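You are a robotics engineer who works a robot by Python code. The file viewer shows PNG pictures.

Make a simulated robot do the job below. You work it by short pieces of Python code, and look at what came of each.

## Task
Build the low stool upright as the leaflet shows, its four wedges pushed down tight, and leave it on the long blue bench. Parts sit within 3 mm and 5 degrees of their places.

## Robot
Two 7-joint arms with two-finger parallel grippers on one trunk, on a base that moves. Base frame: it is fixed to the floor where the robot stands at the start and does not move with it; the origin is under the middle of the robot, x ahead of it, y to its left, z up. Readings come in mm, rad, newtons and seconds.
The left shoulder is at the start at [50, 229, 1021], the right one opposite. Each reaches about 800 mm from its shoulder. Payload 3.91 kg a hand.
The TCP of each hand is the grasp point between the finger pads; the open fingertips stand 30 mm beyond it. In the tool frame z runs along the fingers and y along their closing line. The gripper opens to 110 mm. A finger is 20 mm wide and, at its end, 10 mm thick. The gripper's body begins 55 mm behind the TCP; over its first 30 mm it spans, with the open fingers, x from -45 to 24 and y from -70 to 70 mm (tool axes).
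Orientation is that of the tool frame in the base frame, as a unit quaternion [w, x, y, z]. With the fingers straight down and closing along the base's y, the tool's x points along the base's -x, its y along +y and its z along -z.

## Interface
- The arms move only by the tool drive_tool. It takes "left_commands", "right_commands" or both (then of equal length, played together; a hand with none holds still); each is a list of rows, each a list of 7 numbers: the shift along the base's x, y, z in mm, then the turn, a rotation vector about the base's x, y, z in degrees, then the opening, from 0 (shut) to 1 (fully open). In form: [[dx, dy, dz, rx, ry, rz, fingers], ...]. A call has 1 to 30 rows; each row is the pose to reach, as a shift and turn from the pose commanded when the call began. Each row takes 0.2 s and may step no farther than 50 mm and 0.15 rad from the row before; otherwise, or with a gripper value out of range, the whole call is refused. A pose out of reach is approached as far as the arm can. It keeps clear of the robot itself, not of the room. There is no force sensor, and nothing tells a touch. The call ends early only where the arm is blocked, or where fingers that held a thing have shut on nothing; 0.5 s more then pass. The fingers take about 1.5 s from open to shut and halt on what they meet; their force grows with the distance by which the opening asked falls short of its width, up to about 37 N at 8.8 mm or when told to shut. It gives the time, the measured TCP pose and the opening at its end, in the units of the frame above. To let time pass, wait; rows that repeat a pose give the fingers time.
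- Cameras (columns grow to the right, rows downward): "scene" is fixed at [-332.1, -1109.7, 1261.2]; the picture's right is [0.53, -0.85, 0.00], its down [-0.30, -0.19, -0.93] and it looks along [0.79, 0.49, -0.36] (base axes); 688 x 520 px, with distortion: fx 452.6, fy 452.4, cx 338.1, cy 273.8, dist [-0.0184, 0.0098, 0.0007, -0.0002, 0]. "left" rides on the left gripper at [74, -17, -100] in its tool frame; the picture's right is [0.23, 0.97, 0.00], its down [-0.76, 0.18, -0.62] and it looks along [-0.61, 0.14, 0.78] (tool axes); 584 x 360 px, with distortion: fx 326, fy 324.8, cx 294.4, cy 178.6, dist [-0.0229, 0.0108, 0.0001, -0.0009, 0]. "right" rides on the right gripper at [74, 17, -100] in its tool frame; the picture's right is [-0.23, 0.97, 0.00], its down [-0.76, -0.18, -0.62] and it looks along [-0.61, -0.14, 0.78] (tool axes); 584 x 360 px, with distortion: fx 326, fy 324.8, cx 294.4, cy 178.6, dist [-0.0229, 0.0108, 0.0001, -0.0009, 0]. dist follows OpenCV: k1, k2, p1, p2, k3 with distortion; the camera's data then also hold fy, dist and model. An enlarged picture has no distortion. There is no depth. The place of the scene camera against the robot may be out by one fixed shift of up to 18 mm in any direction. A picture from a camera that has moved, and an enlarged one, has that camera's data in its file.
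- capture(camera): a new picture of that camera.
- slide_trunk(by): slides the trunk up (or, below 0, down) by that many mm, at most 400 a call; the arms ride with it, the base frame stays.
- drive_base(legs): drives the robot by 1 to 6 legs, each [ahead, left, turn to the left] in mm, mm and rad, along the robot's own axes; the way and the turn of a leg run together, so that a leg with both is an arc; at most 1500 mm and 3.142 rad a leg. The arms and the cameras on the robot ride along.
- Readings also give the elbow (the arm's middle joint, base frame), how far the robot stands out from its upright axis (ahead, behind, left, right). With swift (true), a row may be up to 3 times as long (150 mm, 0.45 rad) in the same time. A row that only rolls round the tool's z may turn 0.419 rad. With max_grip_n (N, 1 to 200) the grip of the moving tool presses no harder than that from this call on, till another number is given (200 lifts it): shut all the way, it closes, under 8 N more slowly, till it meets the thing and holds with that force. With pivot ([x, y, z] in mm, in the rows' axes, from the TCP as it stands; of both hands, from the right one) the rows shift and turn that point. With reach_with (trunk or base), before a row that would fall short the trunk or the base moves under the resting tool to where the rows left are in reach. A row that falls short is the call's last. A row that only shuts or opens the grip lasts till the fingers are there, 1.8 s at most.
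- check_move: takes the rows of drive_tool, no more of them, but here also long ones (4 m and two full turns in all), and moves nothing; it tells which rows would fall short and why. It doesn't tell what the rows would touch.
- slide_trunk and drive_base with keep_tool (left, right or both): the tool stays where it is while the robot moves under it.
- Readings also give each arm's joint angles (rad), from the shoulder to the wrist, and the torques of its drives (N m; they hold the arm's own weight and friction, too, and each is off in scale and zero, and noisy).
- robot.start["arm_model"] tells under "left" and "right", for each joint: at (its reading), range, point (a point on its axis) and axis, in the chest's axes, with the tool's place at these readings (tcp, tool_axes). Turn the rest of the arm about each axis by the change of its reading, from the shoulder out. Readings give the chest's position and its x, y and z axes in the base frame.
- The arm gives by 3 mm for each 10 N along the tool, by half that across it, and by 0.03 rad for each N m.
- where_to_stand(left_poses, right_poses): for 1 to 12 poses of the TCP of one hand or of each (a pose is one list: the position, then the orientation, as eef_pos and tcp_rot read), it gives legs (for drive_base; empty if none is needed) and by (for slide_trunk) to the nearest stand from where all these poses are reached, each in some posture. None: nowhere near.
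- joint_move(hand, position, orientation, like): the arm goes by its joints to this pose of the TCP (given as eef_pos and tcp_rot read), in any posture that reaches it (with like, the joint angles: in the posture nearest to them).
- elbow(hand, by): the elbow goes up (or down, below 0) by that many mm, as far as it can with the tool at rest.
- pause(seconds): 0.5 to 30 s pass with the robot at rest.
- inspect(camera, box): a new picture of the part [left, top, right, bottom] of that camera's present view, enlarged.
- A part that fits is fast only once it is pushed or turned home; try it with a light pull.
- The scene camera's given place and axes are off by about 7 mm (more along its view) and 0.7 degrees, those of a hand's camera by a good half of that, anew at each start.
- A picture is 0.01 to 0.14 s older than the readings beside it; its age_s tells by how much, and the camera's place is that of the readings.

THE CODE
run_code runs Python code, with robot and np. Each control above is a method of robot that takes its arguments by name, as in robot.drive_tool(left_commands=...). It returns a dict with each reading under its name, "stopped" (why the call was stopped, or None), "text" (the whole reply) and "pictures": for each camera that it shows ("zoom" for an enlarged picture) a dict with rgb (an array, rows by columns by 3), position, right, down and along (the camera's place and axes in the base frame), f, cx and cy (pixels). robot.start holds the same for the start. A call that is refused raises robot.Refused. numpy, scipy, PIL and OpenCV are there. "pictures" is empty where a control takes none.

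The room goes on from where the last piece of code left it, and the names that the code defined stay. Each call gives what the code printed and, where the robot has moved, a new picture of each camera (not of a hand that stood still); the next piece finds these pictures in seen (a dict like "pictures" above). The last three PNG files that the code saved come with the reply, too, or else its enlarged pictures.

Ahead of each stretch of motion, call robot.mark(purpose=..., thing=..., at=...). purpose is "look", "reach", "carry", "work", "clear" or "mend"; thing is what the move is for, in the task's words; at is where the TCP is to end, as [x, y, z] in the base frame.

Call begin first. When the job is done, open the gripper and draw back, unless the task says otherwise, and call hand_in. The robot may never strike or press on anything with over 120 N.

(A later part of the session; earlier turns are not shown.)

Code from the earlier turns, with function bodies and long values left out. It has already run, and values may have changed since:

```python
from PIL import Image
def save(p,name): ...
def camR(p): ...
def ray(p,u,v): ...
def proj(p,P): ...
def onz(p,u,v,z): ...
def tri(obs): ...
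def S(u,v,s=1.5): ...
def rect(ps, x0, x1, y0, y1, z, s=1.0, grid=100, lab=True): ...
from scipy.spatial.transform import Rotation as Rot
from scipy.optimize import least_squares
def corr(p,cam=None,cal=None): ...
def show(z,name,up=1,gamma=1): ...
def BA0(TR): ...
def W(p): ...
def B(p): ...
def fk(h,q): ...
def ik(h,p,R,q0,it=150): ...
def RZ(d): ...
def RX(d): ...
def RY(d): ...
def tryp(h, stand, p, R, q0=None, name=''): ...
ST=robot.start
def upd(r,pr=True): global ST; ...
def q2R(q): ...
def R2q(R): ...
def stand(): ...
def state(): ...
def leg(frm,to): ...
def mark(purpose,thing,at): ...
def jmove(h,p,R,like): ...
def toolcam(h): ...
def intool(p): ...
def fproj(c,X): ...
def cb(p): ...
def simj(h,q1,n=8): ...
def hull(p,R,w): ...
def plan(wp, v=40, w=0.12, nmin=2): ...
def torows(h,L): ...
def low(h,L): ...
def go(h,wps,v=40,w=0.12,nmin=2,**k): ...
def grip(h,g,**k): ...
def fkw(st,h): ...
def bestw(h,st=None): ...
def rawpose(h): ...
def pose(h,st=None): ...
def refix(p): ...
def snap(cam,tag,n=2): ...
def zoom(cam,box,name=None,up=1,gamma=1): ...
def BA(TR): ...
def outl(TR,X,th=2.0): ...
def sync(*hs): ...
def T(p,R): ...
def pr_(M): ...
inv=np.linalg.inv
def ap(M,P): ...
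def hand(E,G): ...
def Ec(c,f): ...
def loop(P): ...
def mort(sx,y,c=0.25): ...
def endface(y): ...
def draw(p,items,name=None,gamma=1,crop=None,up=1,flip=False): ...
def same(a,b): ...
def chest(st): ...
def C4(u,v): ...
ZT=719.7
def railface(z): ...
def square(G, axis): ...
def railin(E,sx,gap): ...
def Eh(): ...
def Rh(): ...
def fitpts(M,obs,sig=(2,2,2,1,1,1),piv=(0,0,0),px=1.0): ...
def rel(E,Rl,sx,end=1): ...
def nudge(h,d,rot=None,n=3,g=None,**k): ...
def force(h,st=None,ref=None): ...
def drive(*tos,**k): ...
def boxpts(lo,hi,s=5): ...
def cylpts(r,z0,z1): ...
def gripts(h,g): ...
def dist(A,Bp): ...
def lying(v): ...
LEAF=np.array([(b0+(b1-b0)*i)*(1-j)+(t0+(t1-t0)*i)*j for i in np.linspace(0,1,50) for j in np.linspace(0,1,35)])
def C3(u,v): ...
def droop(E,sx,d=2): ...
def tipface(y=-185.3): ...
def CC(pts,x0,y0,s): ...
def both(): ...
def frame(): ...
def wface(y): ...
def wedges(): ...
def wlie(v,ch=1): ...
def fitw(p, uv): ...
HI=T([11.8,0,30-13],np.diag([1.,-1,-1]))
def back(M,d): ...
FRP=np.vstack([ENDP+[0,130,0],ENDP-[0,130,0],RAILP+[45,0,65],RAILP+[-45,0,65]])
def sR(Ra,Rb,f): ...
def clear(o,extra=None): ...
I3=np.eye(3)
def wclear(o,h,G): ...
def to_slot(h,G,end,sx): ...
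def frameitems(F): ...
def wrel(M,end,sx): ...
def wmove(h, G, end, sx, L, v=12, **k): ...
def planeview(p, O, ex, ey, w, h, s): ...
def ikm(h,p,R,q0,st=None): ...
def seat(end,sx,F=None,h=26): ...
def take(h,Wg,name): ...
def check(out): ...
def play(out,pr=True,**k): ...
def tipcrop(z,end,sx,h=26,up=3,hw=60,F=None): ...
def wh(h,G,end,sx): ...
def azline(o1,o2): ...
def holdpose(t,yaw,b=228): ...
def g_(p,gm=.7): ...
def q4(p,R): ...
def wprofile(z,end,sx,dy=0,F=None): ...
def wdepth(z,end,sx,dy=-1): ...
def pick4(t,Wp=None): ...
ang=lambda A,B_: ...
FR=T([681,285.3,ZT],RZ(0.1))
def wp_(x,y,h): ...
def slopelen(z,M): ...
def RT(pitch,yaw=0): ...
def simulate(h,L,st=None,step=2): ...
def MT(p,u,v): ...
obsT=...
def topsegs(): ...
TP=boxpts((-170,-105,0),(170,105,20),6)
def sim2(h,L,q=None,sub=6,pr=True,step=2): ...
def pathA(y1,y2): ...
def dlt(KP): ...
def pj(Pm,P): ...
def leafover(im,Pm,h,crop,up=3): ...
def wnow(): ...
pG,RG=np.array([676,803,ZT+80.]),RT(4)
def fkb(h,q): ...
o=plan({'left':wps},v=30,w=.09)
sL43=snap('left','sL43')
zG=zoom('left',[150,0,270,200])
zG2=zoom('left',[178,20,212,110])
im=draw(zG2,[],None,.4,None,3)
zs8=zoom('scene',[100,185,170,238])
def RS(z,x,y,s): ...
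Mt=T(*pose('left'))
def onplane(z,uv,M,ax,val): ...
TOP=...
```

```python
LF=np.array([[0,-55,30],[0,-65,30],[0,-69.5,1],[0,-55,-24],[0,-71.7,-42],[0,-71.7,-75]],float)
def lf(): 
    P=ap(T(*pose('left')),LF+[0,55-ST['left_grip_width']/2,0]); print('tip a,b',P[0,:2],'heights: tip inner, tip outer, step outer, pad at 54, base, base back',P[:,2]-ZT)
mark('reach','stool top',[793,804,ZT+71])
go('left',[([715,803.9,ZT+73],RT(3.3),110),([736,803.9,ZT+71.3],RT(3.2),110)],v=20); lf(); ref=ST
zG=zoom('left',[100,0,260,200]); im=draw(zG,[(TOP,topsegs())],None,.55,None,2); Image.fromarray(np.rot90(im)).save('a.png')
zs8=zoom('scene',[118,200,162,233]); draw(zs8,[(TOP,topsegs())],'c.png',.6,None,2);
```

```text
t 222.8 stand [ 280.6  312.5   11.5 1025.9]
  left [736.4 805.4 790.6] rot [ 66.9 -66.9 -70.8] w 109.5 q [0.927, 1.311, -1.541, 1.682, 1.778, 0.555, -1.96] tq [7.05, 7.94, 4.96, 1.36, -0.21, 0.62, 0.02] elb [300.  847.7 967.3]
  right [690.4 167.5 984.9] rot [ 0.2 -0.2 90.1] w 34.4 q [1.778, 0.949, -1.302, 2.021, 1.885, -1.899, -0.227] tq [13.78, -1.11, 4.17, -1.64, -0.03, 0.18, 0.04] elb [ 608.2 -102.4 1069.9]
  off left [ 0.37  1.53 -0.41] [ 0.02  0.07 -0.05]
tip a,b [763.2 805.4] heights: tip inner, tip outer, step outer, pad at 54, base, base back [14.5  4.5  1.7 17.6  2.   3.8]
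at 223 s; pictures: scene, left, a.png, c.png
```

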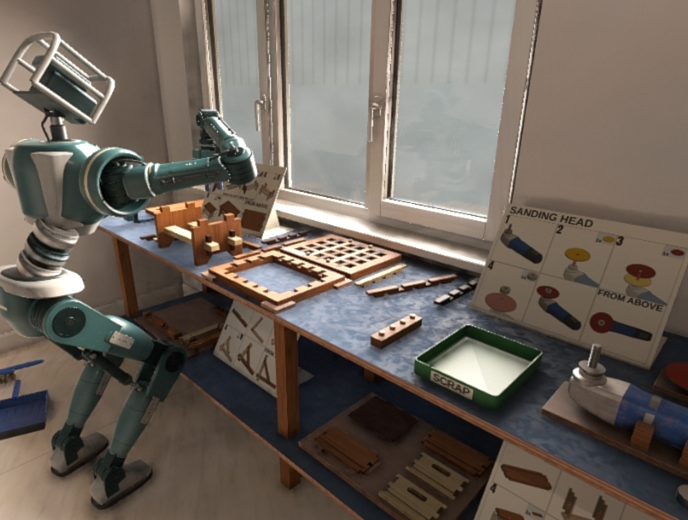

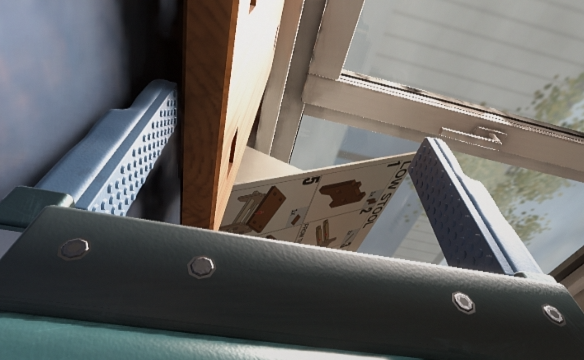

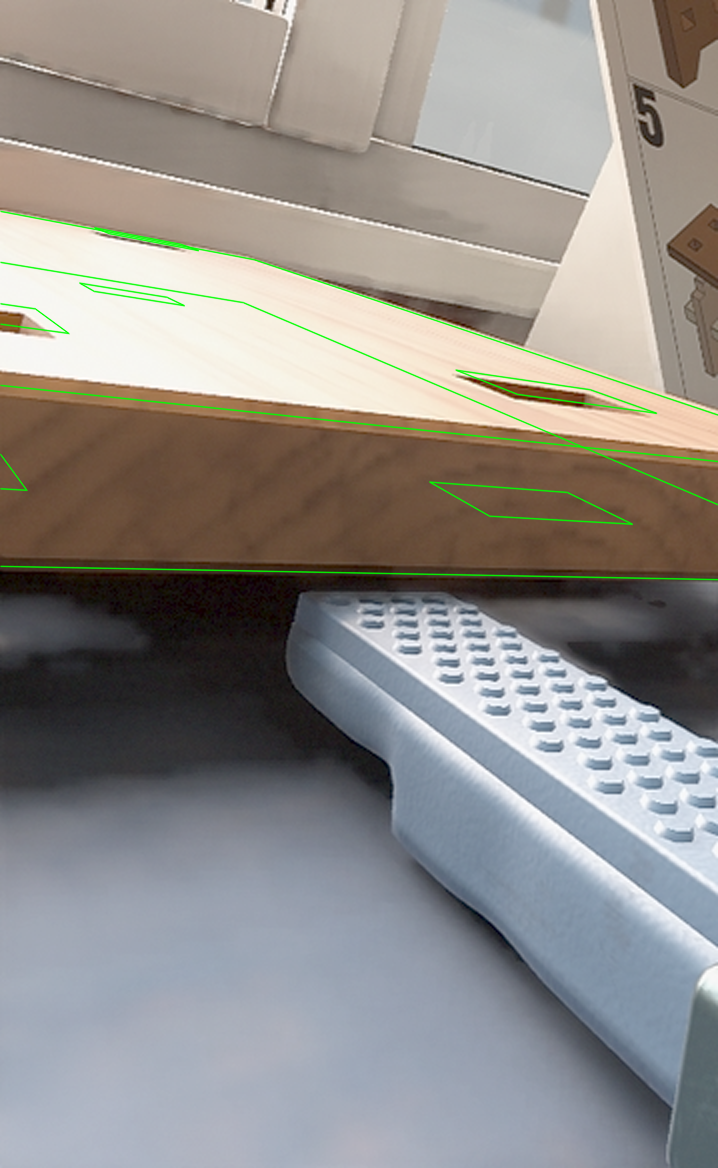

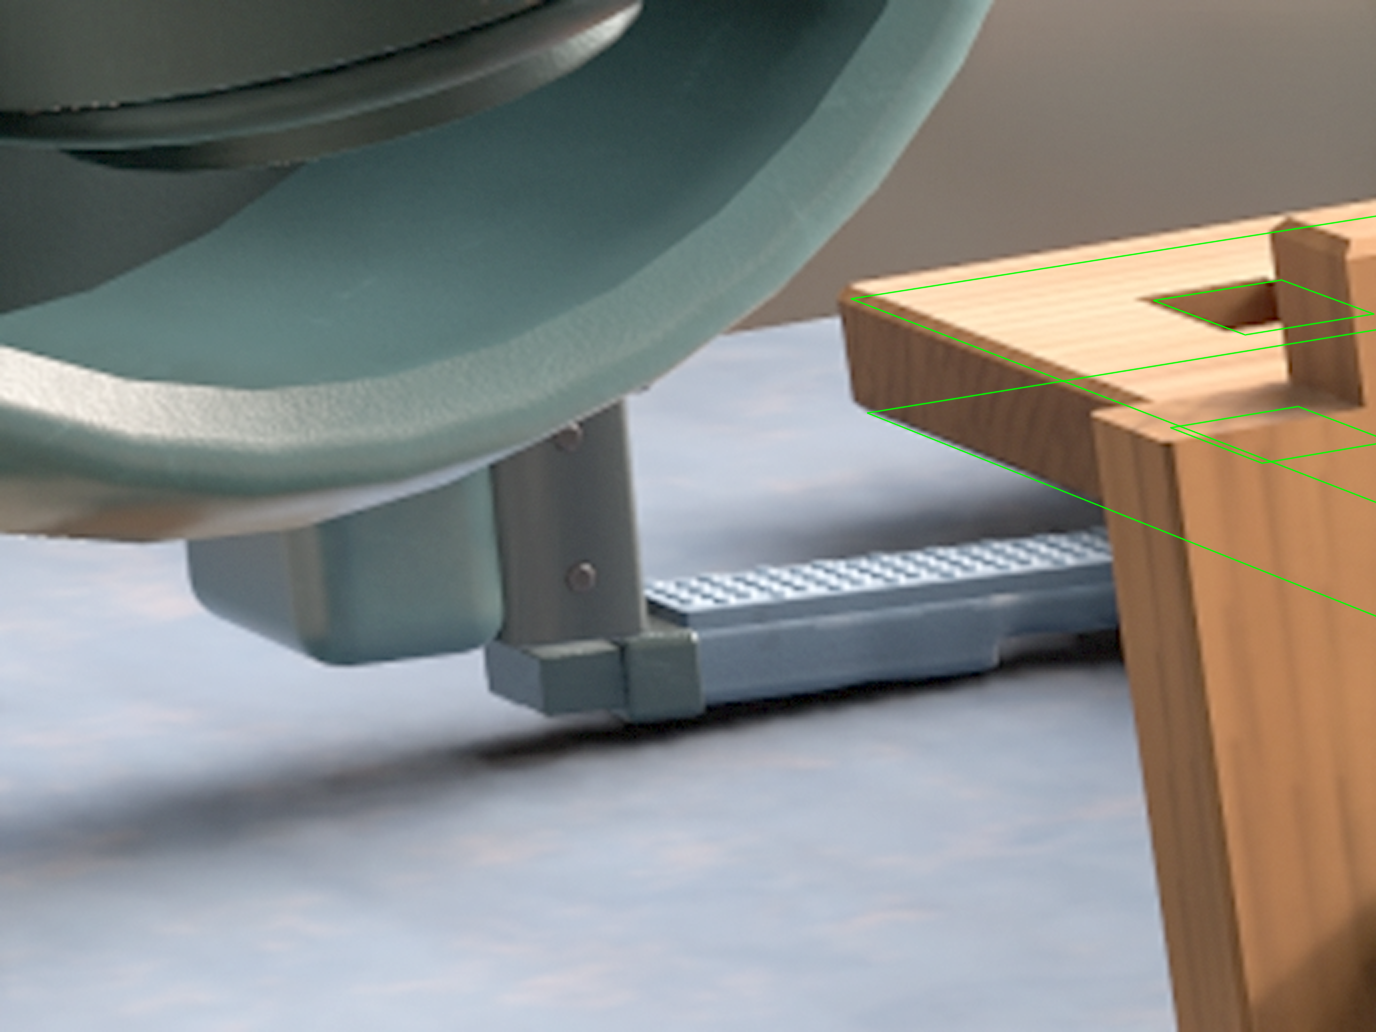

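```python
go('left',[([742,803.2,ZT+69.8],RT(3.1),110),([793.2,803.2,ZT+69.6],RT(3.0),110)],v=10); lf(); print(force('left',ref=ref))
zG=zoom('left',[100,0,300,240]); im=draw(zG,[(TOP,topsegs())],None,.7,None,2); Image.fromarray(np.rot90(im)).save('a.png')
zs9=zoom('scene',[118,200,162,233]); draw(zs9,[(TOP,topsegs())],'c.png',.6,None,2);
```

```text
t 224.9 stand [ 280.6  312.5   11.5 1026.2]
  left [792.2 805.  789.3] rot [ 66.5 -66.5 -71. ] w 108.8 q [0.972, 1.157, -1.499, 1.506, 1.791, 0.461, -1.962] tq [7.71, 3.32, 4.49, 0.43, -0.29, 0.23, 0.05] elb [341.7 834.9 945.2]
  right [690.4 167.5 985.4] rot [ 0.2 -0.2 90.1] w 34.4 q [1.778, 0.949, -1.302, 2.021, 1.885, -1.899, -0.227] tq [14.55, -1.55, 4.3, -1.73, 0.04, 0.14, 0.1] elb [ 608.2 -102.4 1069.9]
  off left [-1.01  1.77  0.05] [0.03 0.75 0.04]
tip a,b [818.6 805. ] heights: tip inner, tip outer, step outer, pad at 54, base, base back [13.4  3.4  0.8 16.9  1.5  3.6]
[15.   0.3 -7.1]
at 225 s; pictures: scene, left, a.png, c.png
```

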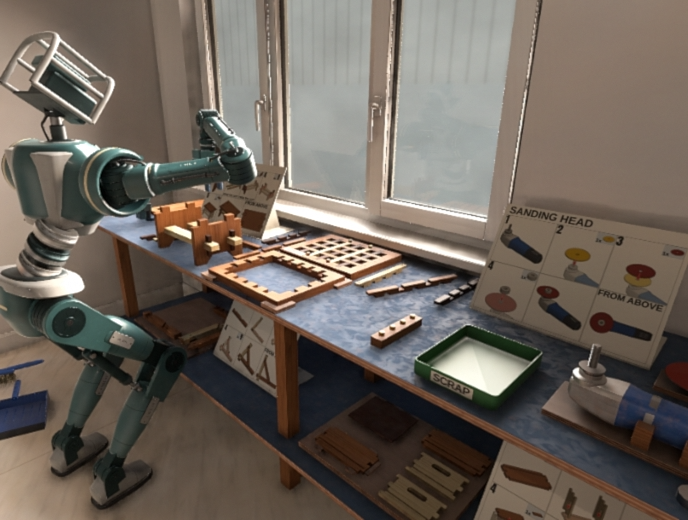

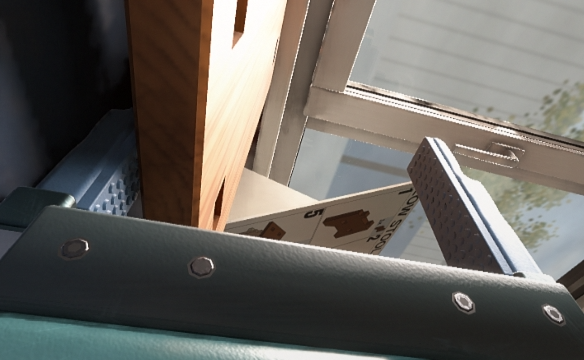

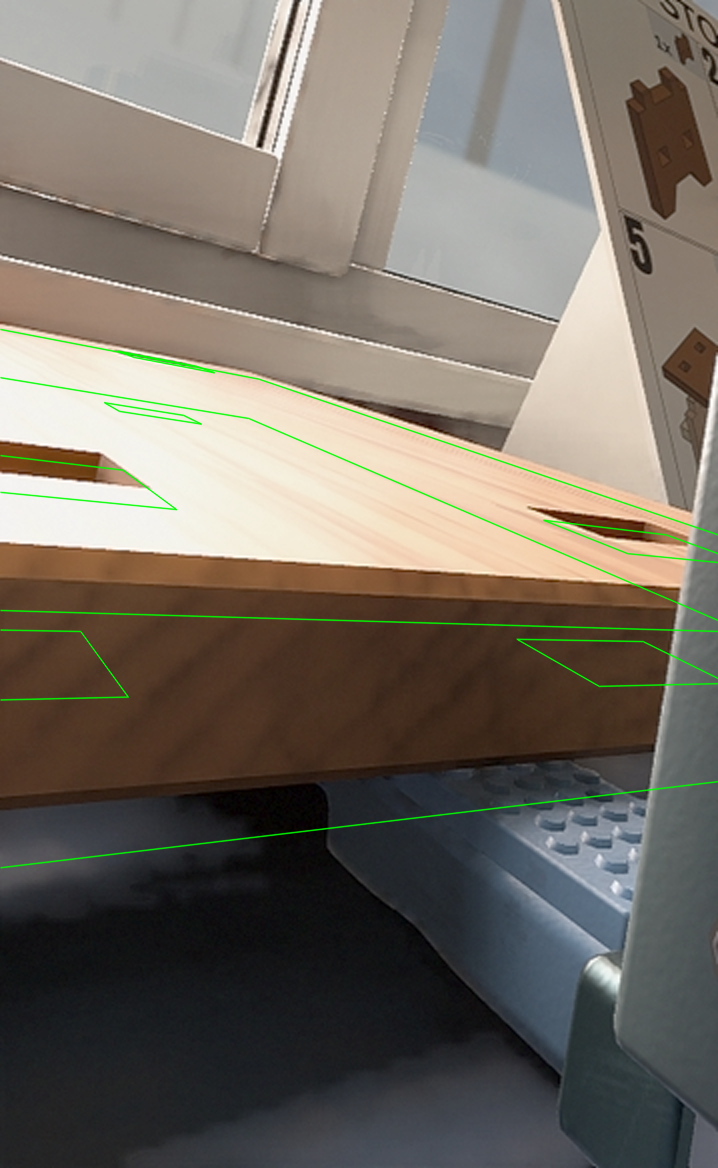

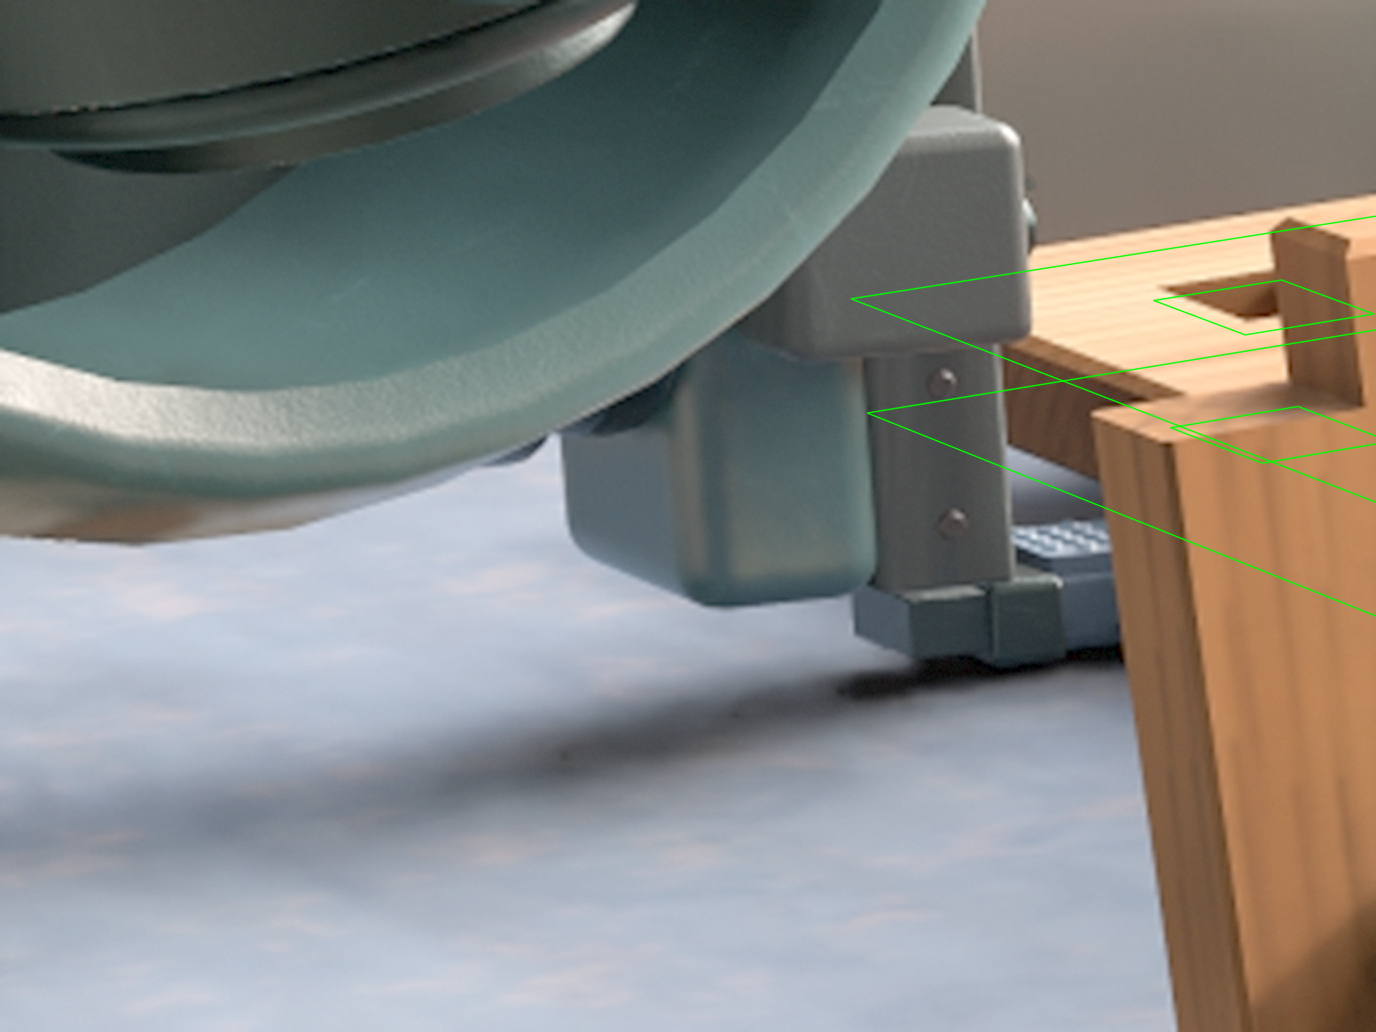

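```python
def fitl(M,obs,lines,sig,piv,px=1.0):
    # obs: points; lines: (pic,A,B,[uv...]) pixels lying on the edge A-B
    piv=np.array(piv,float)
    def D(v): R=Rot.from_rotvec(np.radians(v[3:])).as_matrix();return M@T(v[:3]+piv-R@piv,R)
    cs=[(cb(p),np.array(P,float),np.array(uv,float)) for p,P,uv in obs]; ls=[(cb(p),np.array([A,B_],float),[ray(cb(p),*x)[1] for x in uv]) for p,A,B_,uv in lines]
    def f(v):
        r=[v/np.array(sig)]+[(fproj(c,ap(D(v),P))-uv).ravel()/px for c,P,uv in cs]
        for c,AB,ds in ls:
            a,b=ap(D(v),AB)-c['position'];n=np.cross(a,b);n/=np.linalg.norm(n);r.append(np.array(ds)@n*c['f']/px)
        return np.concatenate(r)
    s=least_squares(f,np.zeros(6))
    with np.printoptions(precision=2): print('fit',s.x,'rms px',np.sqrt(np.mean(s.fun[6:]**2))*px)
    return D(s.x)
r2=lambda *a:[RS(zG,x,y,2) for x,y in a]
TOP1=fitl(TOP,[(zG,[(-119.75,34.75,20),(-140.25,34.75,20),(-119.75,-34.75,20),(-119.75,-65.25,20)],r2((102,454),(150,487),(528,507),(645,522)))],
  [(zG,(-168,-100,20),(-168,100,20),r2((2,543),(675,588))),(zG,(-170,-100,18),(-170,100,18),r2((2,577),(672,610))),(zG,(-168,-100,0),(-168,100,0),r2((2,808),(650,752)))],sig=(10,3,3,.3,.5,2),piv=(-170,0,0))
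print('tip in top frame',ap(inv(TOP1)@T(*pose('left')),[[0,-54.4,30],[0,-54.4,-16]]))
```

```text
fit [ 3.84  1.93  1.2  -0.1   0.04 -0.32] rms px 0.7063934107100773
tip in top frame [[-121.7   -0.5   -2.6]
 [-167.6   -0.9    0.3]]
at 225 s; pictures: none, as the robot has not moved
```

```python
mark('reach','stool top',[800,804,ZT+57])
go('left',[([801,803.6,ZT+69.6],RT(2.7),110)],v=4,pr=False)
L=[(np.array([800,804,ZT+z]),RT(t),g) for z,t,g in[(70,3.3,96),(70,3.8,82),(68,4.6,68),(64,5.6,54),(60,6.6,40),(58,7.4,30),(57,8,24),(57,8,0)]]
play({'left':L}); lf()
zG=zoom('left',[150,0,450,260]); im=draw(zG,[],None,.7,None,2); Image.fromarray(np.rot90(im)).save('a.png')
zs9=zoom('scene',[125,175,225,250]); draw(zs9,[(TOP,topsegs())],'c.png',.6,None,2);
```

```text
off left [-1.61  0.76 -0.52] [ 0.06  0.81 -0.02]
t 228.7 stand [ 280.6  312.5   11.5 1026.9]
  left [799.5 803.  776.2] rot [ 63.3 -63.4 -72.9] w 19.5 q [0.986, 1.133, -1.501, 1.482, 1.874, 0.382, -2.035] tq [10.07, 8.28, 6.45, 1.04, -0.34, 0.88, 0.09] elb [349.1 833.3 945.4]
  right [690.4 167.5 985.4] rot [ 0.2 -0.2 90.1] w 34.4 q [1.778, 0.949, -1.302, 2.021, 1.885, -1.899, -0.227] tq [14.27, -1.46, 4.07, -1.78, -0.01, 0.14, 0.04] elb [ 608.2 -102.4 1069.9]
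  off left [-0.46 -1.03 -0.48] [-0.05  0.02 -0.03]
tip a,b [827.9 802.9] heights: tip inner, tip outer, step outer, pad at 54, base, base back [42.7 32.8 32.4 50.2 36.2 40.8]
at 229 s; pictures: scene, left, a.png, c.png
```

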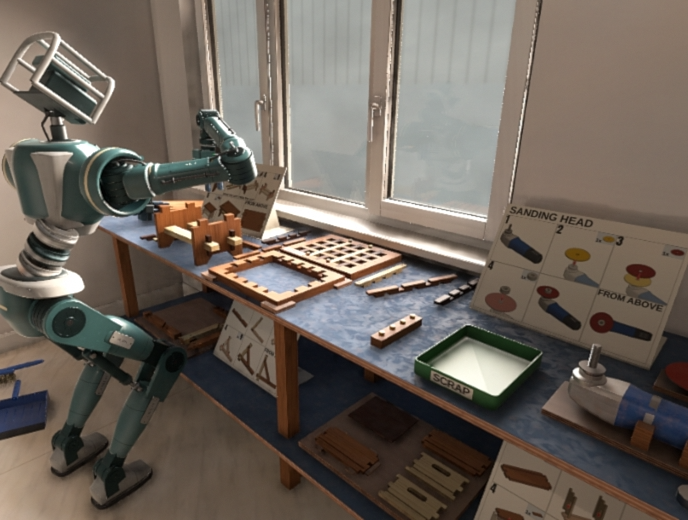

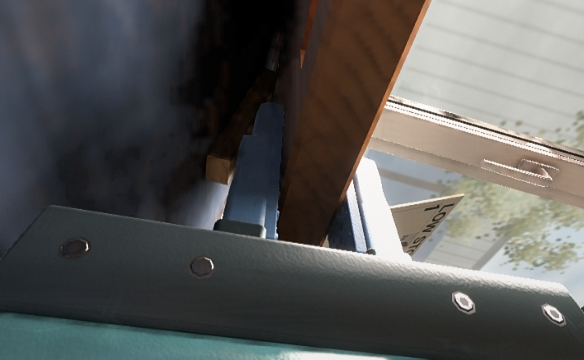

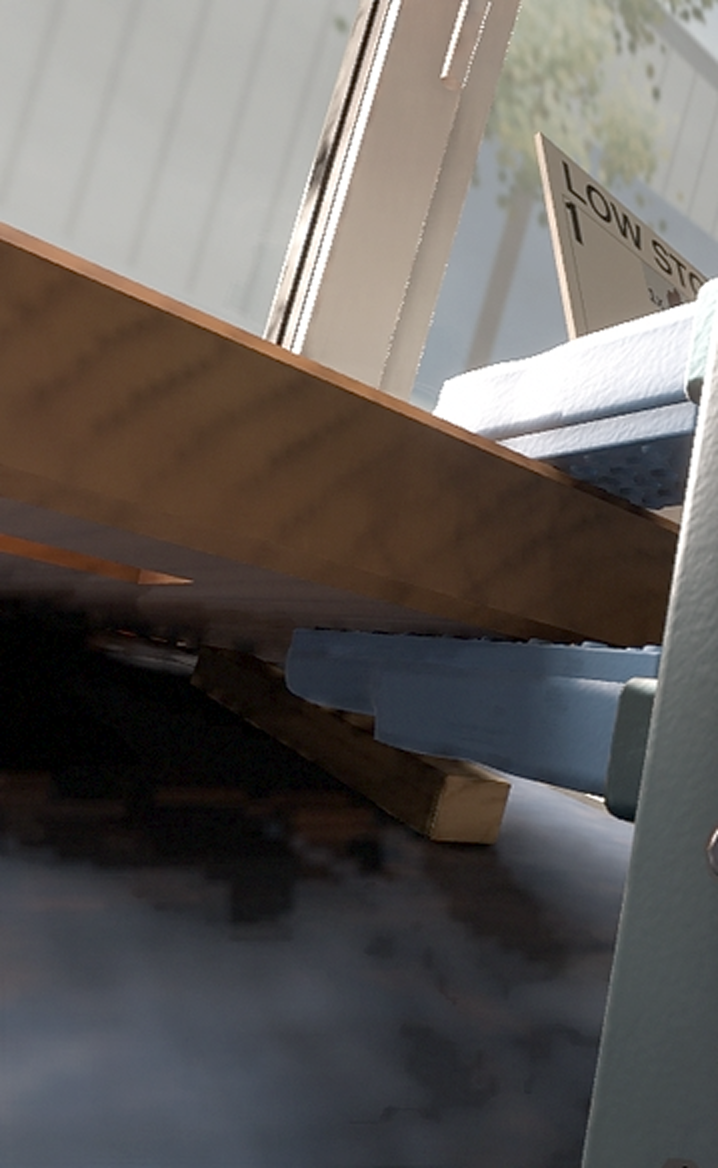

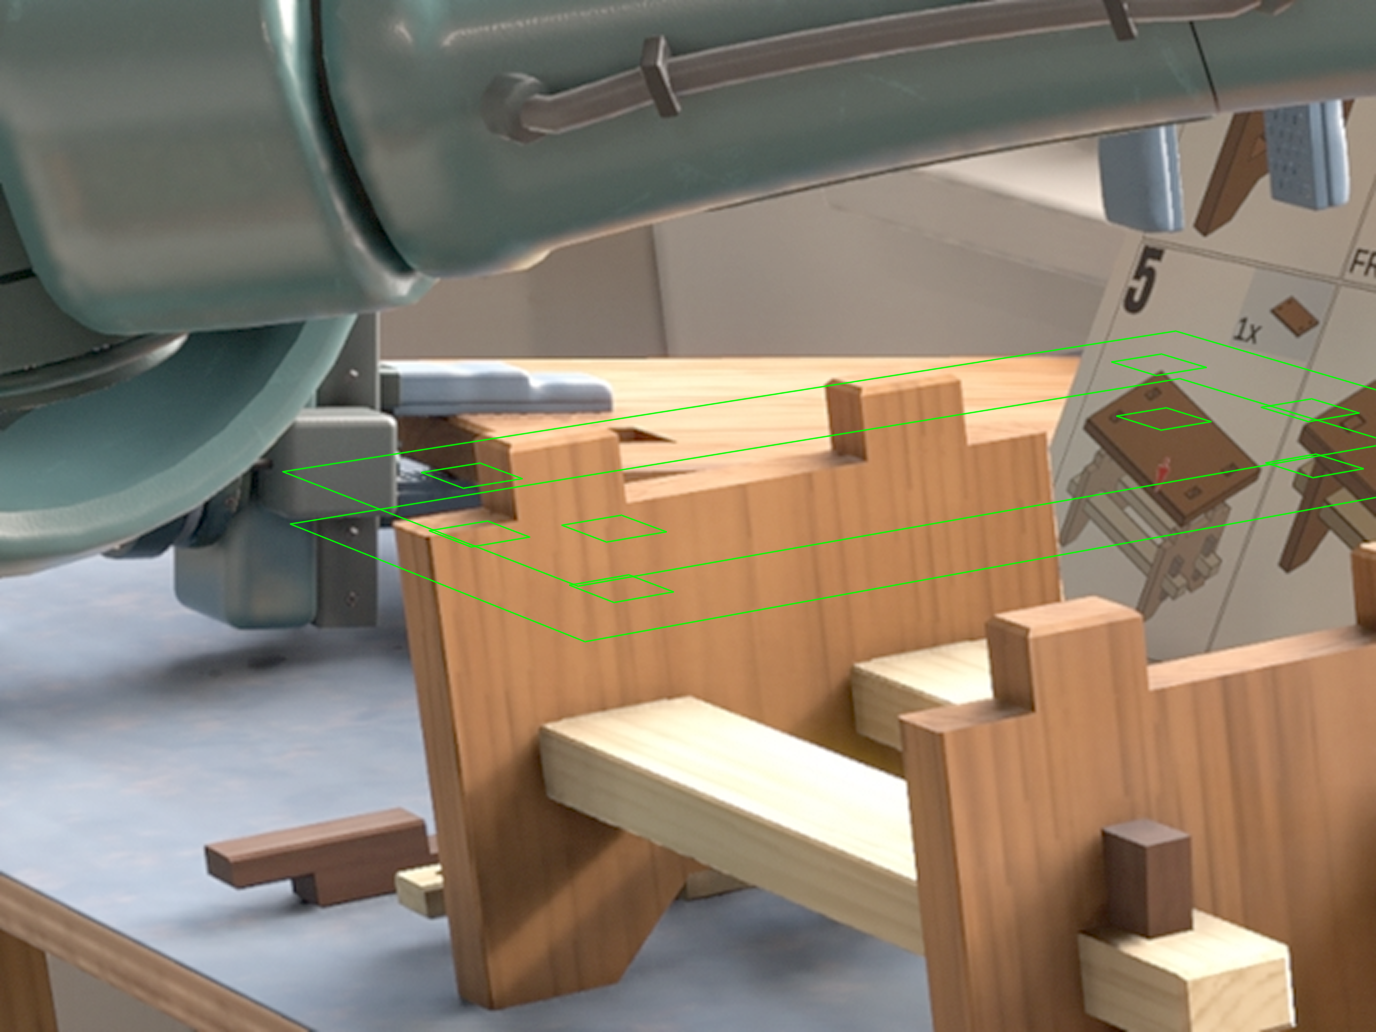

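```python
GT=T([0,-10,150],np.array([[0,1,0],[0,0,1],[1,0,0.]]))
def Th(): return T(*pose('left'))@GT
M=fitl(Th(),[(zG,[(-119.75,34.75,0),(-140.25,34.75,0)],r2((138,584),(194,581)))],
  [(zG,(-168,-100,20),(-168,100,20),r2((2,223),(560,469))),(zG,(-170,-100,18),(-170,100,18),r2((2,239),(500,453))),(zG,(-170,-100,2),(-170,100,2),r2((2,466),(585,640))),(zG,(-168,-100,0),(-168,100,0),r2((2,497),(500,636)))],sig=(10,3,.5,.3,.5,2),piv=(-170,0,0))
GT=inv(T(*pose('left')))@M; print('tip in top frame',ap(inv(GT),[0,-10,30]))
im=draw(zG,[(M,topsegs())],None,.6,None,2); Image.fromarray(np.rot90(im)).save('a.png'); ref=ST; zG0=zG
print('batten',onz(cb(zG),*RS(zG,430,840,2),ZT),onz(cb(zG),*RS(zG,497,843,2),ZT),onz(cb(zG),*RS(zG,193,685,2),ZT))
```

```text
fit [-6.22  2.08 -0.4   0.21 -0.19 -0.53] rms px 0.6668666638461539
tip in top frame [-113.8   -1.6    0.2]
batten [858.2 751.5 719.7] [859.7 730.1 719.7] [1017.7  751.6  719.7]
at 229 s; pictures: a.png
```

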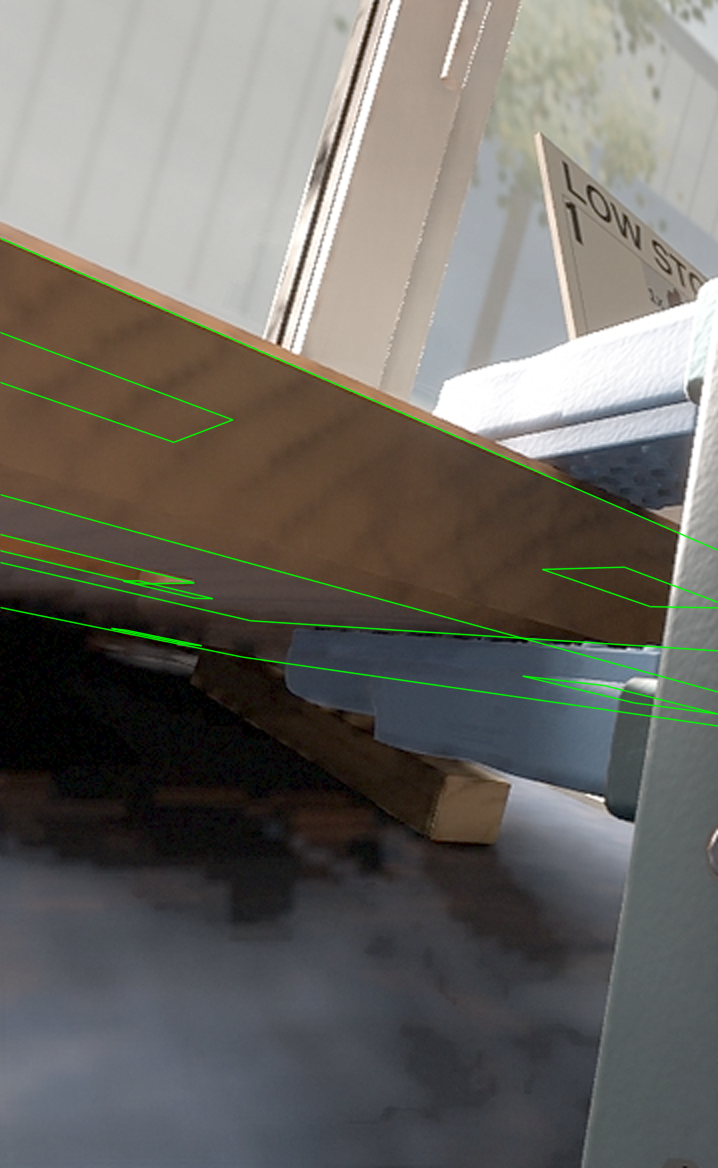

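```python
o=plan({'left':[([798,804,ZT+72],RT(4),0),([785,804,ZT+125],RT(-1.5),0)]},v=14,w=.04); check(o)
mark('carry','stool top',[785,804,ZT+125]); play(o); print(force('left',ref=ref))
zG=zoom('left',[150,0,450,260]); im=draw(zG,[(Th(),topsegs())],None,.6,None,2); Image.fromarray(np.rot90(im)).save('a.png')
zs9=zoom('scene',[125,160,245,250]); draw(zs9,[(Th(),topsegs())],'c.png',.6,None,2);
```

```text
every row is in reach
left 8 rows; lowest finger, body above bench [45.4 -3. ]
t 231.6 stand [ 280.6  312.5   11.5 1026.7]
  left [785.7 804.9 845. ] rot [ 70.2 -70.4 -68.4] w 19.6 q [1.051, 1.236, -1.511, 1.616, 1.836, 0.492, -1.99] tq [12.76, 6.12, 9.8, 1.18, -1.04, 2.56, 0.02] elb [328.9 842.  969.3]
  right [690.9 167.4 985.1] rot [ 0.3 -0.2 90. ] w 34.4 q [1.778, 0.949, -1.302, 2.019, 1.885, -1.899, -0.227] tq [14.64, -1.43, 4.39, -1.32, 0.0, 0.18, 0.04] elb [ 608.2 -102.4 1069.9]
  off left [0.7  0.9  0.31] [-0.2   0.06 -0.  ]
[ 4.8 -0.9  3.2]
at 232 s; pictures: scene, left, a.png, c.png
```

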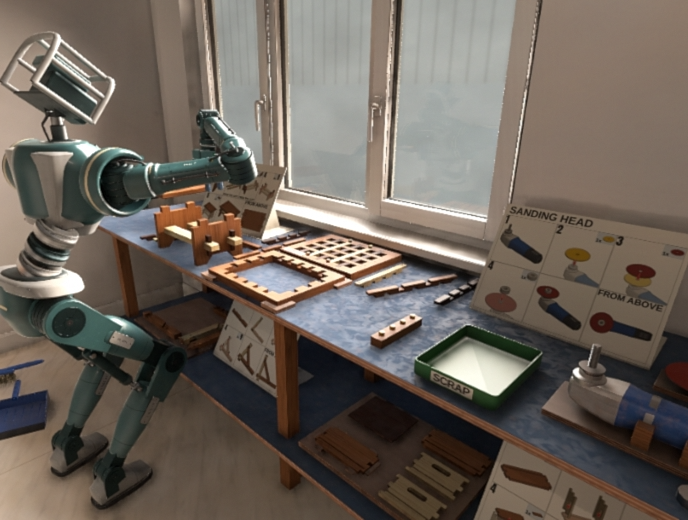

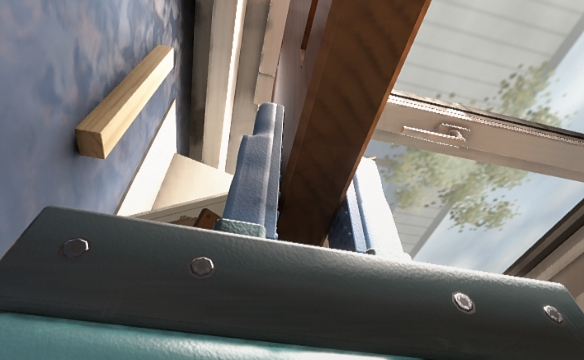

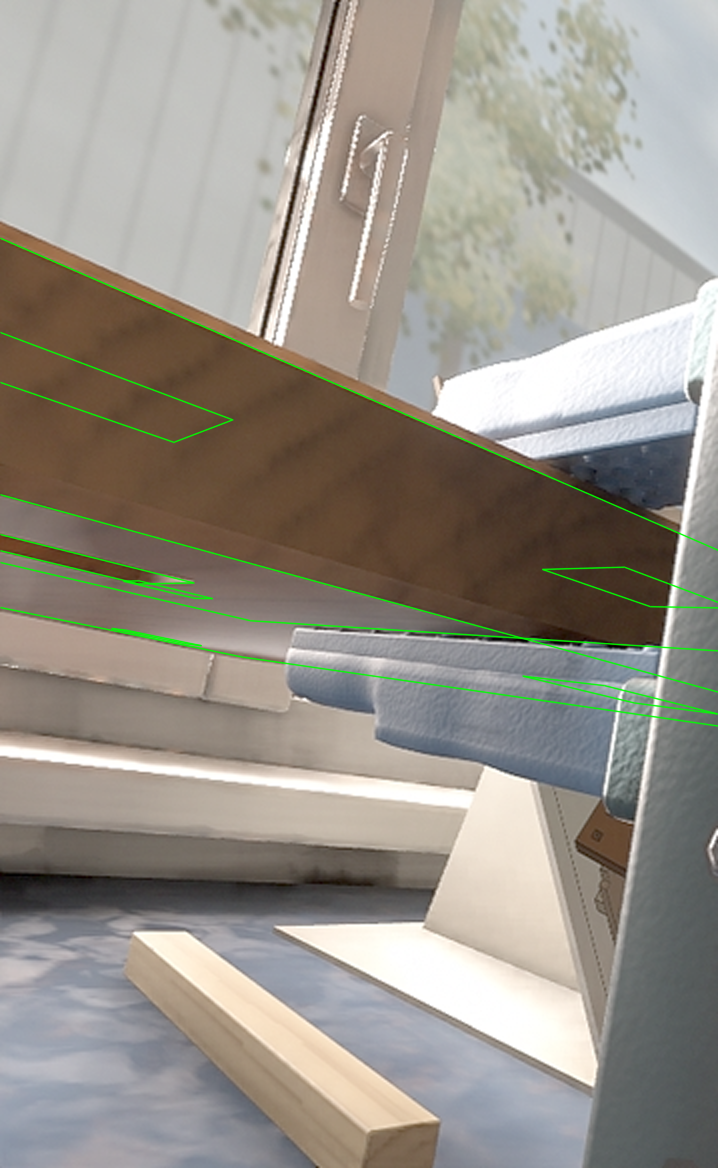

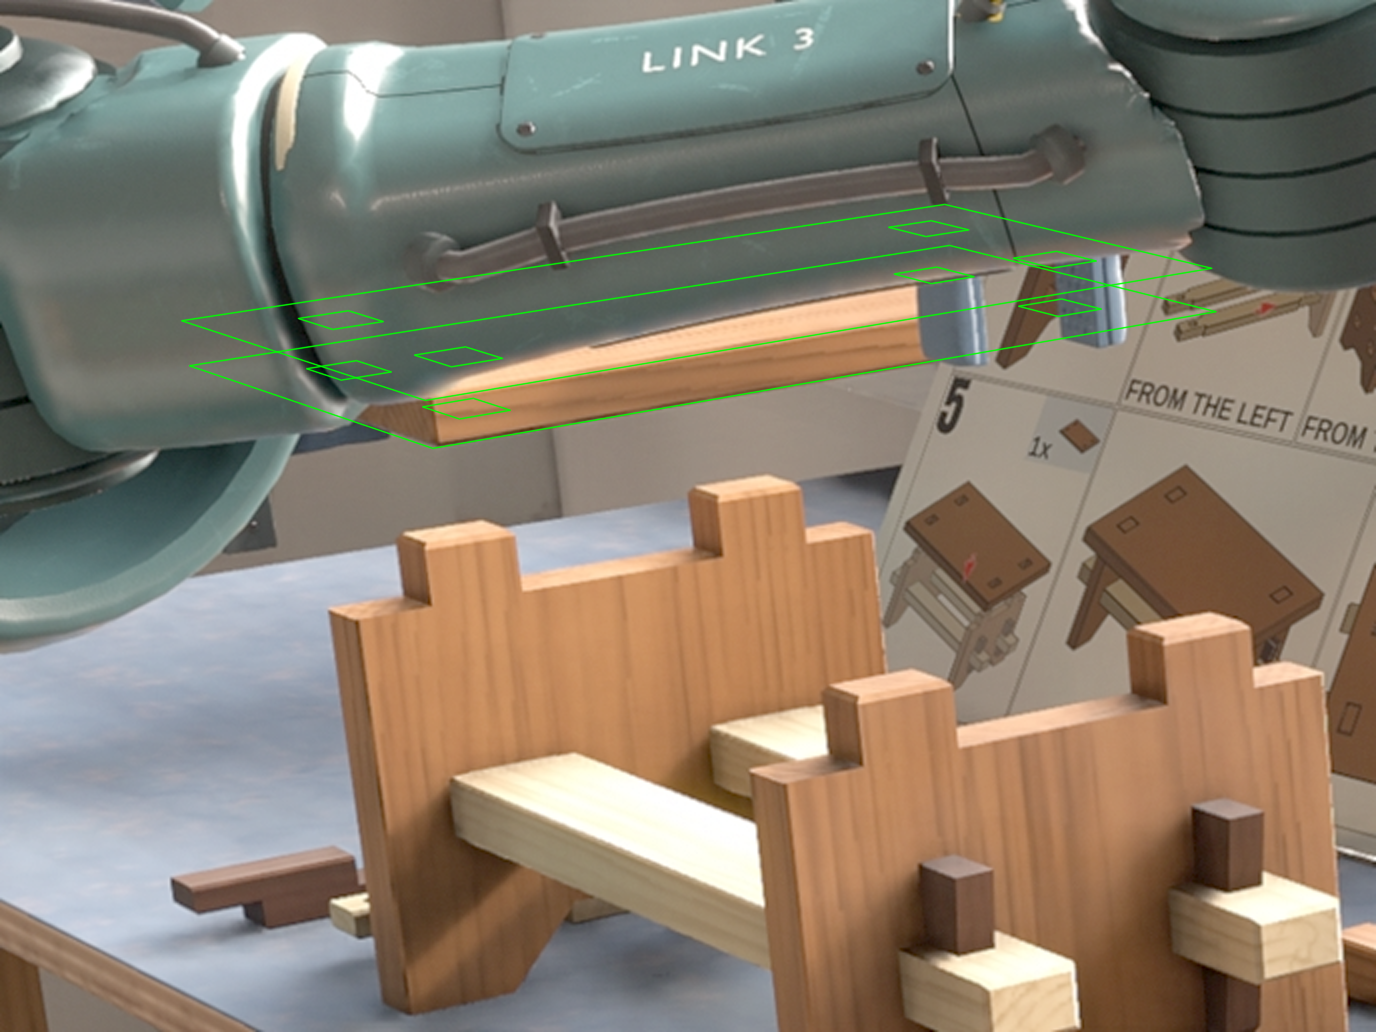

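```python
wnow()
SEAT=FR@T([0,0,130],RZ(-90))
tw=[T([810,812,885],RZ(-14)),T([725,725,903],RZ(-48)),T([690,520,903],RZ(-80)),T([681,335,897],RZ(-89.5)),T([0,0,29],I3)@SEAT]
o=plan({'left':[(*hand(M,GT),0) for M in tw]},v=26,w=.075); ok=check(o); clear(o); sim2('left',o['left'],step=3)
RHp=ap(T(*pose('right')),gripts('right',34))
for nm,P in(('leaflet',LEAF),('frame',ap(FR,FRP)),('right hand',RHp)): print(nm,np.array([dist(P,ap(T(p,R)@GT,TP)) for p,R,g in o['left']]).round())
print('min a',np.array([ap(T(p,R)@GT,TP)[:,0].min() for p,R,g in o['left']]).round())
```

```text
t 231.6 23.7 23.4 69.3 2.4 -25.6 | 24.4 24.1 69.3 2.35 -25.65
every row is in reach
left 32 rows; lowest finger, body above bench [115.9  57.5]
left to things [181. 204. 232. 258. 278. 290. 298. 305. 312. 317. 321. 323. 324. 324. 320. 312. 301. 283. 258. 232. 208. 187. 167. 148. 130. 106.  82.  59.  40.
  28.  24.  18.]
hand to hand [592. 606. 619. 629. 637. 642. 640. 637. 634. 630. 626. 623. 619. 615. 608. 594. 573. 549. 522. 495. 469. 446. 423. 400. 374. 349. 323. 298. 274.
 251. 234. 226.]
0 [774. 808. 850.] dq 0.05 [1.04, 1.29, -1.51, 1.67, 1.8, 0.5, -1.96] elb [316. 851. 974.]
3 [702. 837. 881.] dq 0.22 [1.07, 1.55, -1.54, 1.76, 1.24, 0.48, -1.37] elb [ 246.  855. 1014.]
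6 [662. 845. 899.] dq 0.16 [1.05, 1.66, -1.5, 1.73, 0.74, 0.61, -0.87] elb [ 216.  850. 1032.]
9 [640. 841. 908.] dq 0.09 [1.02, 1.66, -1.45, 1.62, 0.43, 0.86, -0.58] elb [ 216.  850. 1033.]
12 [629. 834. 913.] dq 0.08 [1.03, 1.6, -1.41, 1.48, 0.25, 1.11, -0.42] elb [ 232.  853. 1024.]
15 [632. 811. 913.] dq 0.04 [1.06, 1.5, -1.38, 1.38, 0.12, 1.3, -0.33] elb [ 260.  856. 1009.]
18 [649. 738. 913.] dq 0.04 [1.1, 1.38, -1.37, 1.45, 0.01, 1.32, -0.27] elb [293. 856. 995.]
21 [664. 657. 913.] dq 0.05 [1.15, 1.23, -1.38, 1.52, -0.07, 1.31, -0.22] elb [337. 849. 980.]
24 [672. 582. 912.] dq 0.05 [1.16, 1.14, -1.39, 1.64, -0.11, 1.16, -0.19] elb [364. 842. 971.]
27 [677. 505. 909.] dq 0.05 [1.17, 1.0, -1.42, 1.72, -0.15, 1.01, -0.17] elb [403. 825. 958.]
30 [679. 438. 893.] dq 0.04 [1.16, 0.85, -1.45, 1.75, -0.19, 0.87, -0.17] elb [437. 803. 941.]
31 [679. 429. 889.] dq 0.02 [1.15, 0.83, -1.45, 1.75, -0.19, 0.85, -0.18] elb [441. 799. 938.]
leaflet [ 26.  26.  22.  14.   8.  23.  37.  48.  57.  62.  63.  60.  56.  61.  73.  85.  98. 110. 124. 139. 156. 172. 178. 184. 189. 189. 189. 189. 189.
 188. 185. 183.]
frame [240. 250. 259. 265. 265. 260. 247. 232. 214. 195. 171. 149. 131. 112.  96.  76.  55.  41.  33.  33.  33.  33.  33.  33.  32.  31.  30.  29.  27.
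  21.  13.   9.]
right hand [538. 544. 549. 547. 540. 529. 507. 482. 456. 433. 411. 391. 374. 358. 340. 318. 291. 263. 233. 205. 181. 162. 140. 117.  94.  72.  52.  39.  38.
  44.  52.  56.]
min a [745. 720. 689. 661. 638. 620. 605. 591. 578. 565. 555. 546. 539. 534. 531. 532. 534. 538. 543. 549. 554. 558. 561. 563. 566. 569. 571. 573. 574.
 575. 576. 576.]
at 232 s; pictures: scene, 1265_zoom.png
```

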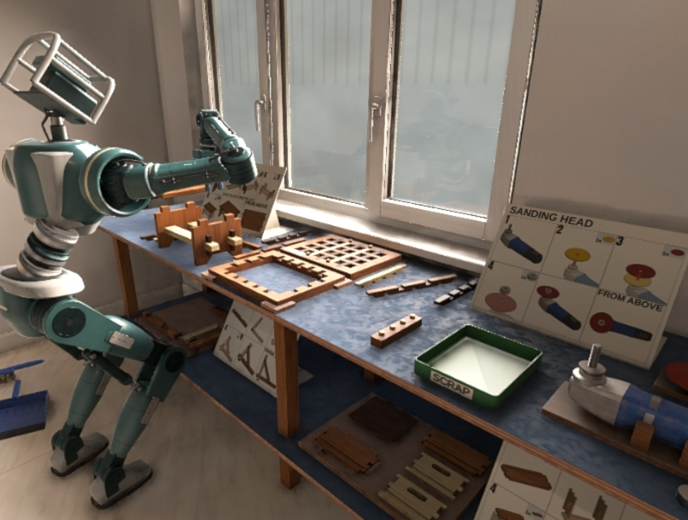

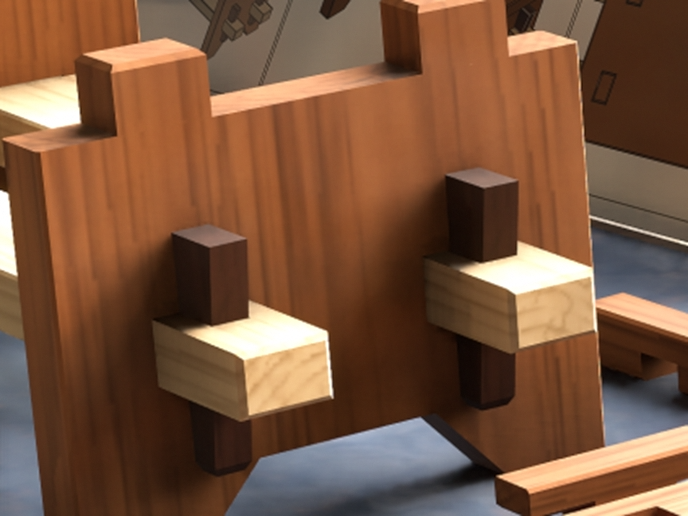

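```python
tw=[T([805,818,872],RZ(-3)),T([715,765,900],RZ(-50))]
pR,RR=pr_(seat(-1,1,h=23.5)@T([2.5,-0.2,-1.5],I3)@HI)
oL=plan({'left':[(*hand(M,GT),0) for M in tw]},v=26,w=.075)['left']
oR=plan({'right':[([722,122,920],RR,30),(pR+[0,-4,30],RR,28),(pR,RR,24)]},v=30,nmin=len(oL))['right']
o={'left':oL,'right':oR}; ok=check(o); clear(o); sim2('left',o['left'],step=3)
for nm,P in(('leaflet',LEAF),('frame',ap(FR,FRP))): print(nm,np.array([dist(P,ap(T(p,R)@GT,TP)) for p,R,g in o['left']]).round())
p4=pr_(seat(1,1,h=23.5)@T([2.5,-0.5,-1.5],I3)@HI)[0]; print(p4,ikm('right',p4,RR,ST['right_joint angles'])[:2])
G_=ap(T(p4,RR),np.vstack([gripts('right',28),boxpts((-45,-25,-90),(-24,25,-52))])); print('at w4: to top',dist(G_,ap(tw[-1],TP)),'to frame',dist(G_,ap(FR,FRP)))
t=toolcam('left'); Mh=T(*oL[-1][:2]); print('w4 in left picture',fproj({**cb(sL43),**t},ap(inv(Mh)@seat(1,1),[[10,0,0],[10,0,-70]]))/2)
```

```text
every row is in reach
left 18 rows; lowest finger, body above bench [114.5  56. ]
right 18 rows; lowest finger, body above bench [ 84. 169.]
left to things [179. 199. 225. 249. 269. 282. 290. 298. 306. 313. 320. 327. 333. 338. 342. 345. 348. 349.]
right to things [83. 77. 70. 63. 55. 47. 39. 32. 24. 17. 12. 11. 10.  9.  7.  6.  4.  3.]
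hand to hand [591. 602. 615. 627. 638. 648. 659. 665. 666. 666. 666. 666. 666. 666. 667. 668. 670. 670.]
0 [773. 805. 848.] dq 0.07 [1.04, 1.28, -1.52, 1.68, 1.86, 0.51, -2.02] elb [316. 851. 974.]
3 [693. 816. 871.] dq 0.09 [1.01, 1.56, -1.54, 1.91, 1.73, 0.53, -1.88] elb [ 242.  854. 1014.]
6 [655. 828. 886.] dq 0.26 [0.99, 1.7, -1.52, 1.93, 1.34, 0.52, -1.48] elb [ 206.  847. 1038.]
9 [638. 841. 897.] dq 0.16 [0.9, 1.72, -1.41, 1.77, 0.75, 0.69, -0.88] elb [ 204.  846. 1045.]
12 [627. 854. 905.] dq 0.10 [0.87, 1.67, -1.33, 1.55, 0.42, 0.96, -0.56] elb [ 217.  850. 1037.]
15 [622. 868. 910.] dq 0.11 [0.9, 1.55, -1.27, 1.29, 0.2, 1.28, -0.37] elb [ 246.  855. 1015.]
17 [621. 874. 910.] dq 0.04 [0.93, 1.48, -1.25, 1.17, 0.13, 1.41, -0.32] elb [ 263.  856. 1004.]
leaflet [26. 27. 27. 27. 28. 30. 22. 34. 46. 57. 65. 72. 76. 78. 78. 76. 76. 77.]
frame [236. 240. 245. 249. 254. 257. 254. 248. 240. 229. 217. 203. 188. 173. 160. 150. 145. 143.]
[726.2 439.7 833.7] (np.float64(0.5196185352948763), array([ 1.7,  0.1, -1.7,  1.4,  1.7, -1.5, -0.1]))
at w4: to top 82.59813243395146 to frame 2.557342370508895
w4 in left picture [[215.8 112.2]
 [173.3 103.3]]
at 232 s; pictures: scene
```

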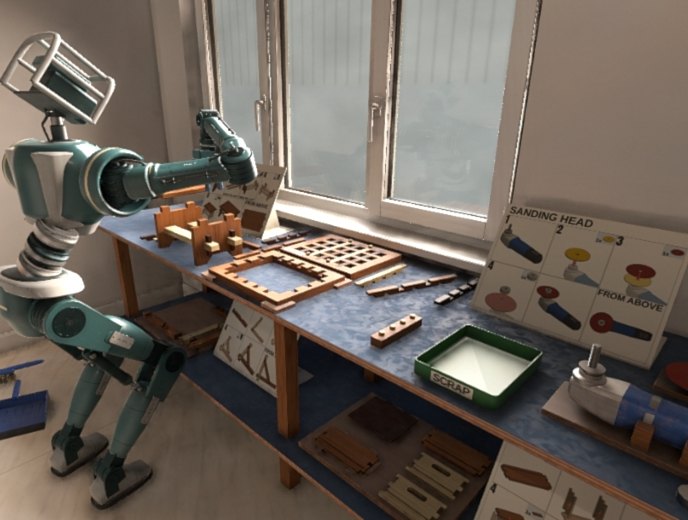

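```python
tw=[T([792,822,872],RZ(-3)),T([715,765,900],RZ(-50))]
pR,RR=pr_(seat(-1,1,h=23.5)@T([3.5,-0.2,-1.0],I3)@HI)
oL=plan({'left':[(*hand(M,GT),0) for M in tw]},v=26,w=.075)['left']
oR=plan({'right':[([722,120,925],RR,30),(pR+[0,-4,30],RR,28),(pR,RR,24)]},v=30,nmin=len(oL))['right']
o={'left':oL,'right':oR}; ok=check(o); print(min(dist(LEAF,ap(T(p,R)@GT,TP)) for p,R,g in o['left']))
if ok:
    mark('mend','first wedge',pR); play(o); ref=ST
    zR=zoom('right',[130,20,400,190]); draw(zR,[(seat(-1,1,h=23.5),wedges())]+frameitems(FR),'a.png',0.9,None,2)
    zW=zoom('left',[155,75,245,165]); draw(zW,[(seat(1,1,h=23.5),wedges()),(seat(1,-1,h=24.2),wedges())],'b.png',.7,None,2); print(*wdepth(zW,1,1,-0.5))
```

```text
every row is in reach
left 18 rows; lowest finger, body above bench [114.2  55.8]
right 18 rows; lowest finger, body above bench [ 84.5 169.5]
26.518740319958933
t 236.1 stand [ 280.6  312.5   11.5 1026.7]
  left [620.1 873.7 910.5] rot [  38.7 -103.2 -104.1] w 19.5 q [0.911, 1.466, -1.22, 1.143, 0.112, 1.414, -0.314] tq [9.48, 12.6, 8.26, 0.32, 4.13, 0.89, -0.01] elb [ 261.   855.3 1001.4]
  right [727.3 131.7 833. ] rot [ 0.1  0.  90.1] w 25.0 q [1.518, 1.087, -1.52, 2.028, 1.553, -1.585, -0.429] tq [14.65, 0.47, 4.61, -0.18, 0.0, 0.13, 0.02] elb [ 585.2 -133.2 1018.8]
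  off left [-1.14 -0.27  0.22] [ 0.52 -0.29  0.26]
  off right [ 1.19  1.64 -1.18] [0.07 0.11 0.04]
23.5 23.35 69.15 2.55 -25.2
at 236 s; pictures: scene, right, left, a.png, b.png
```

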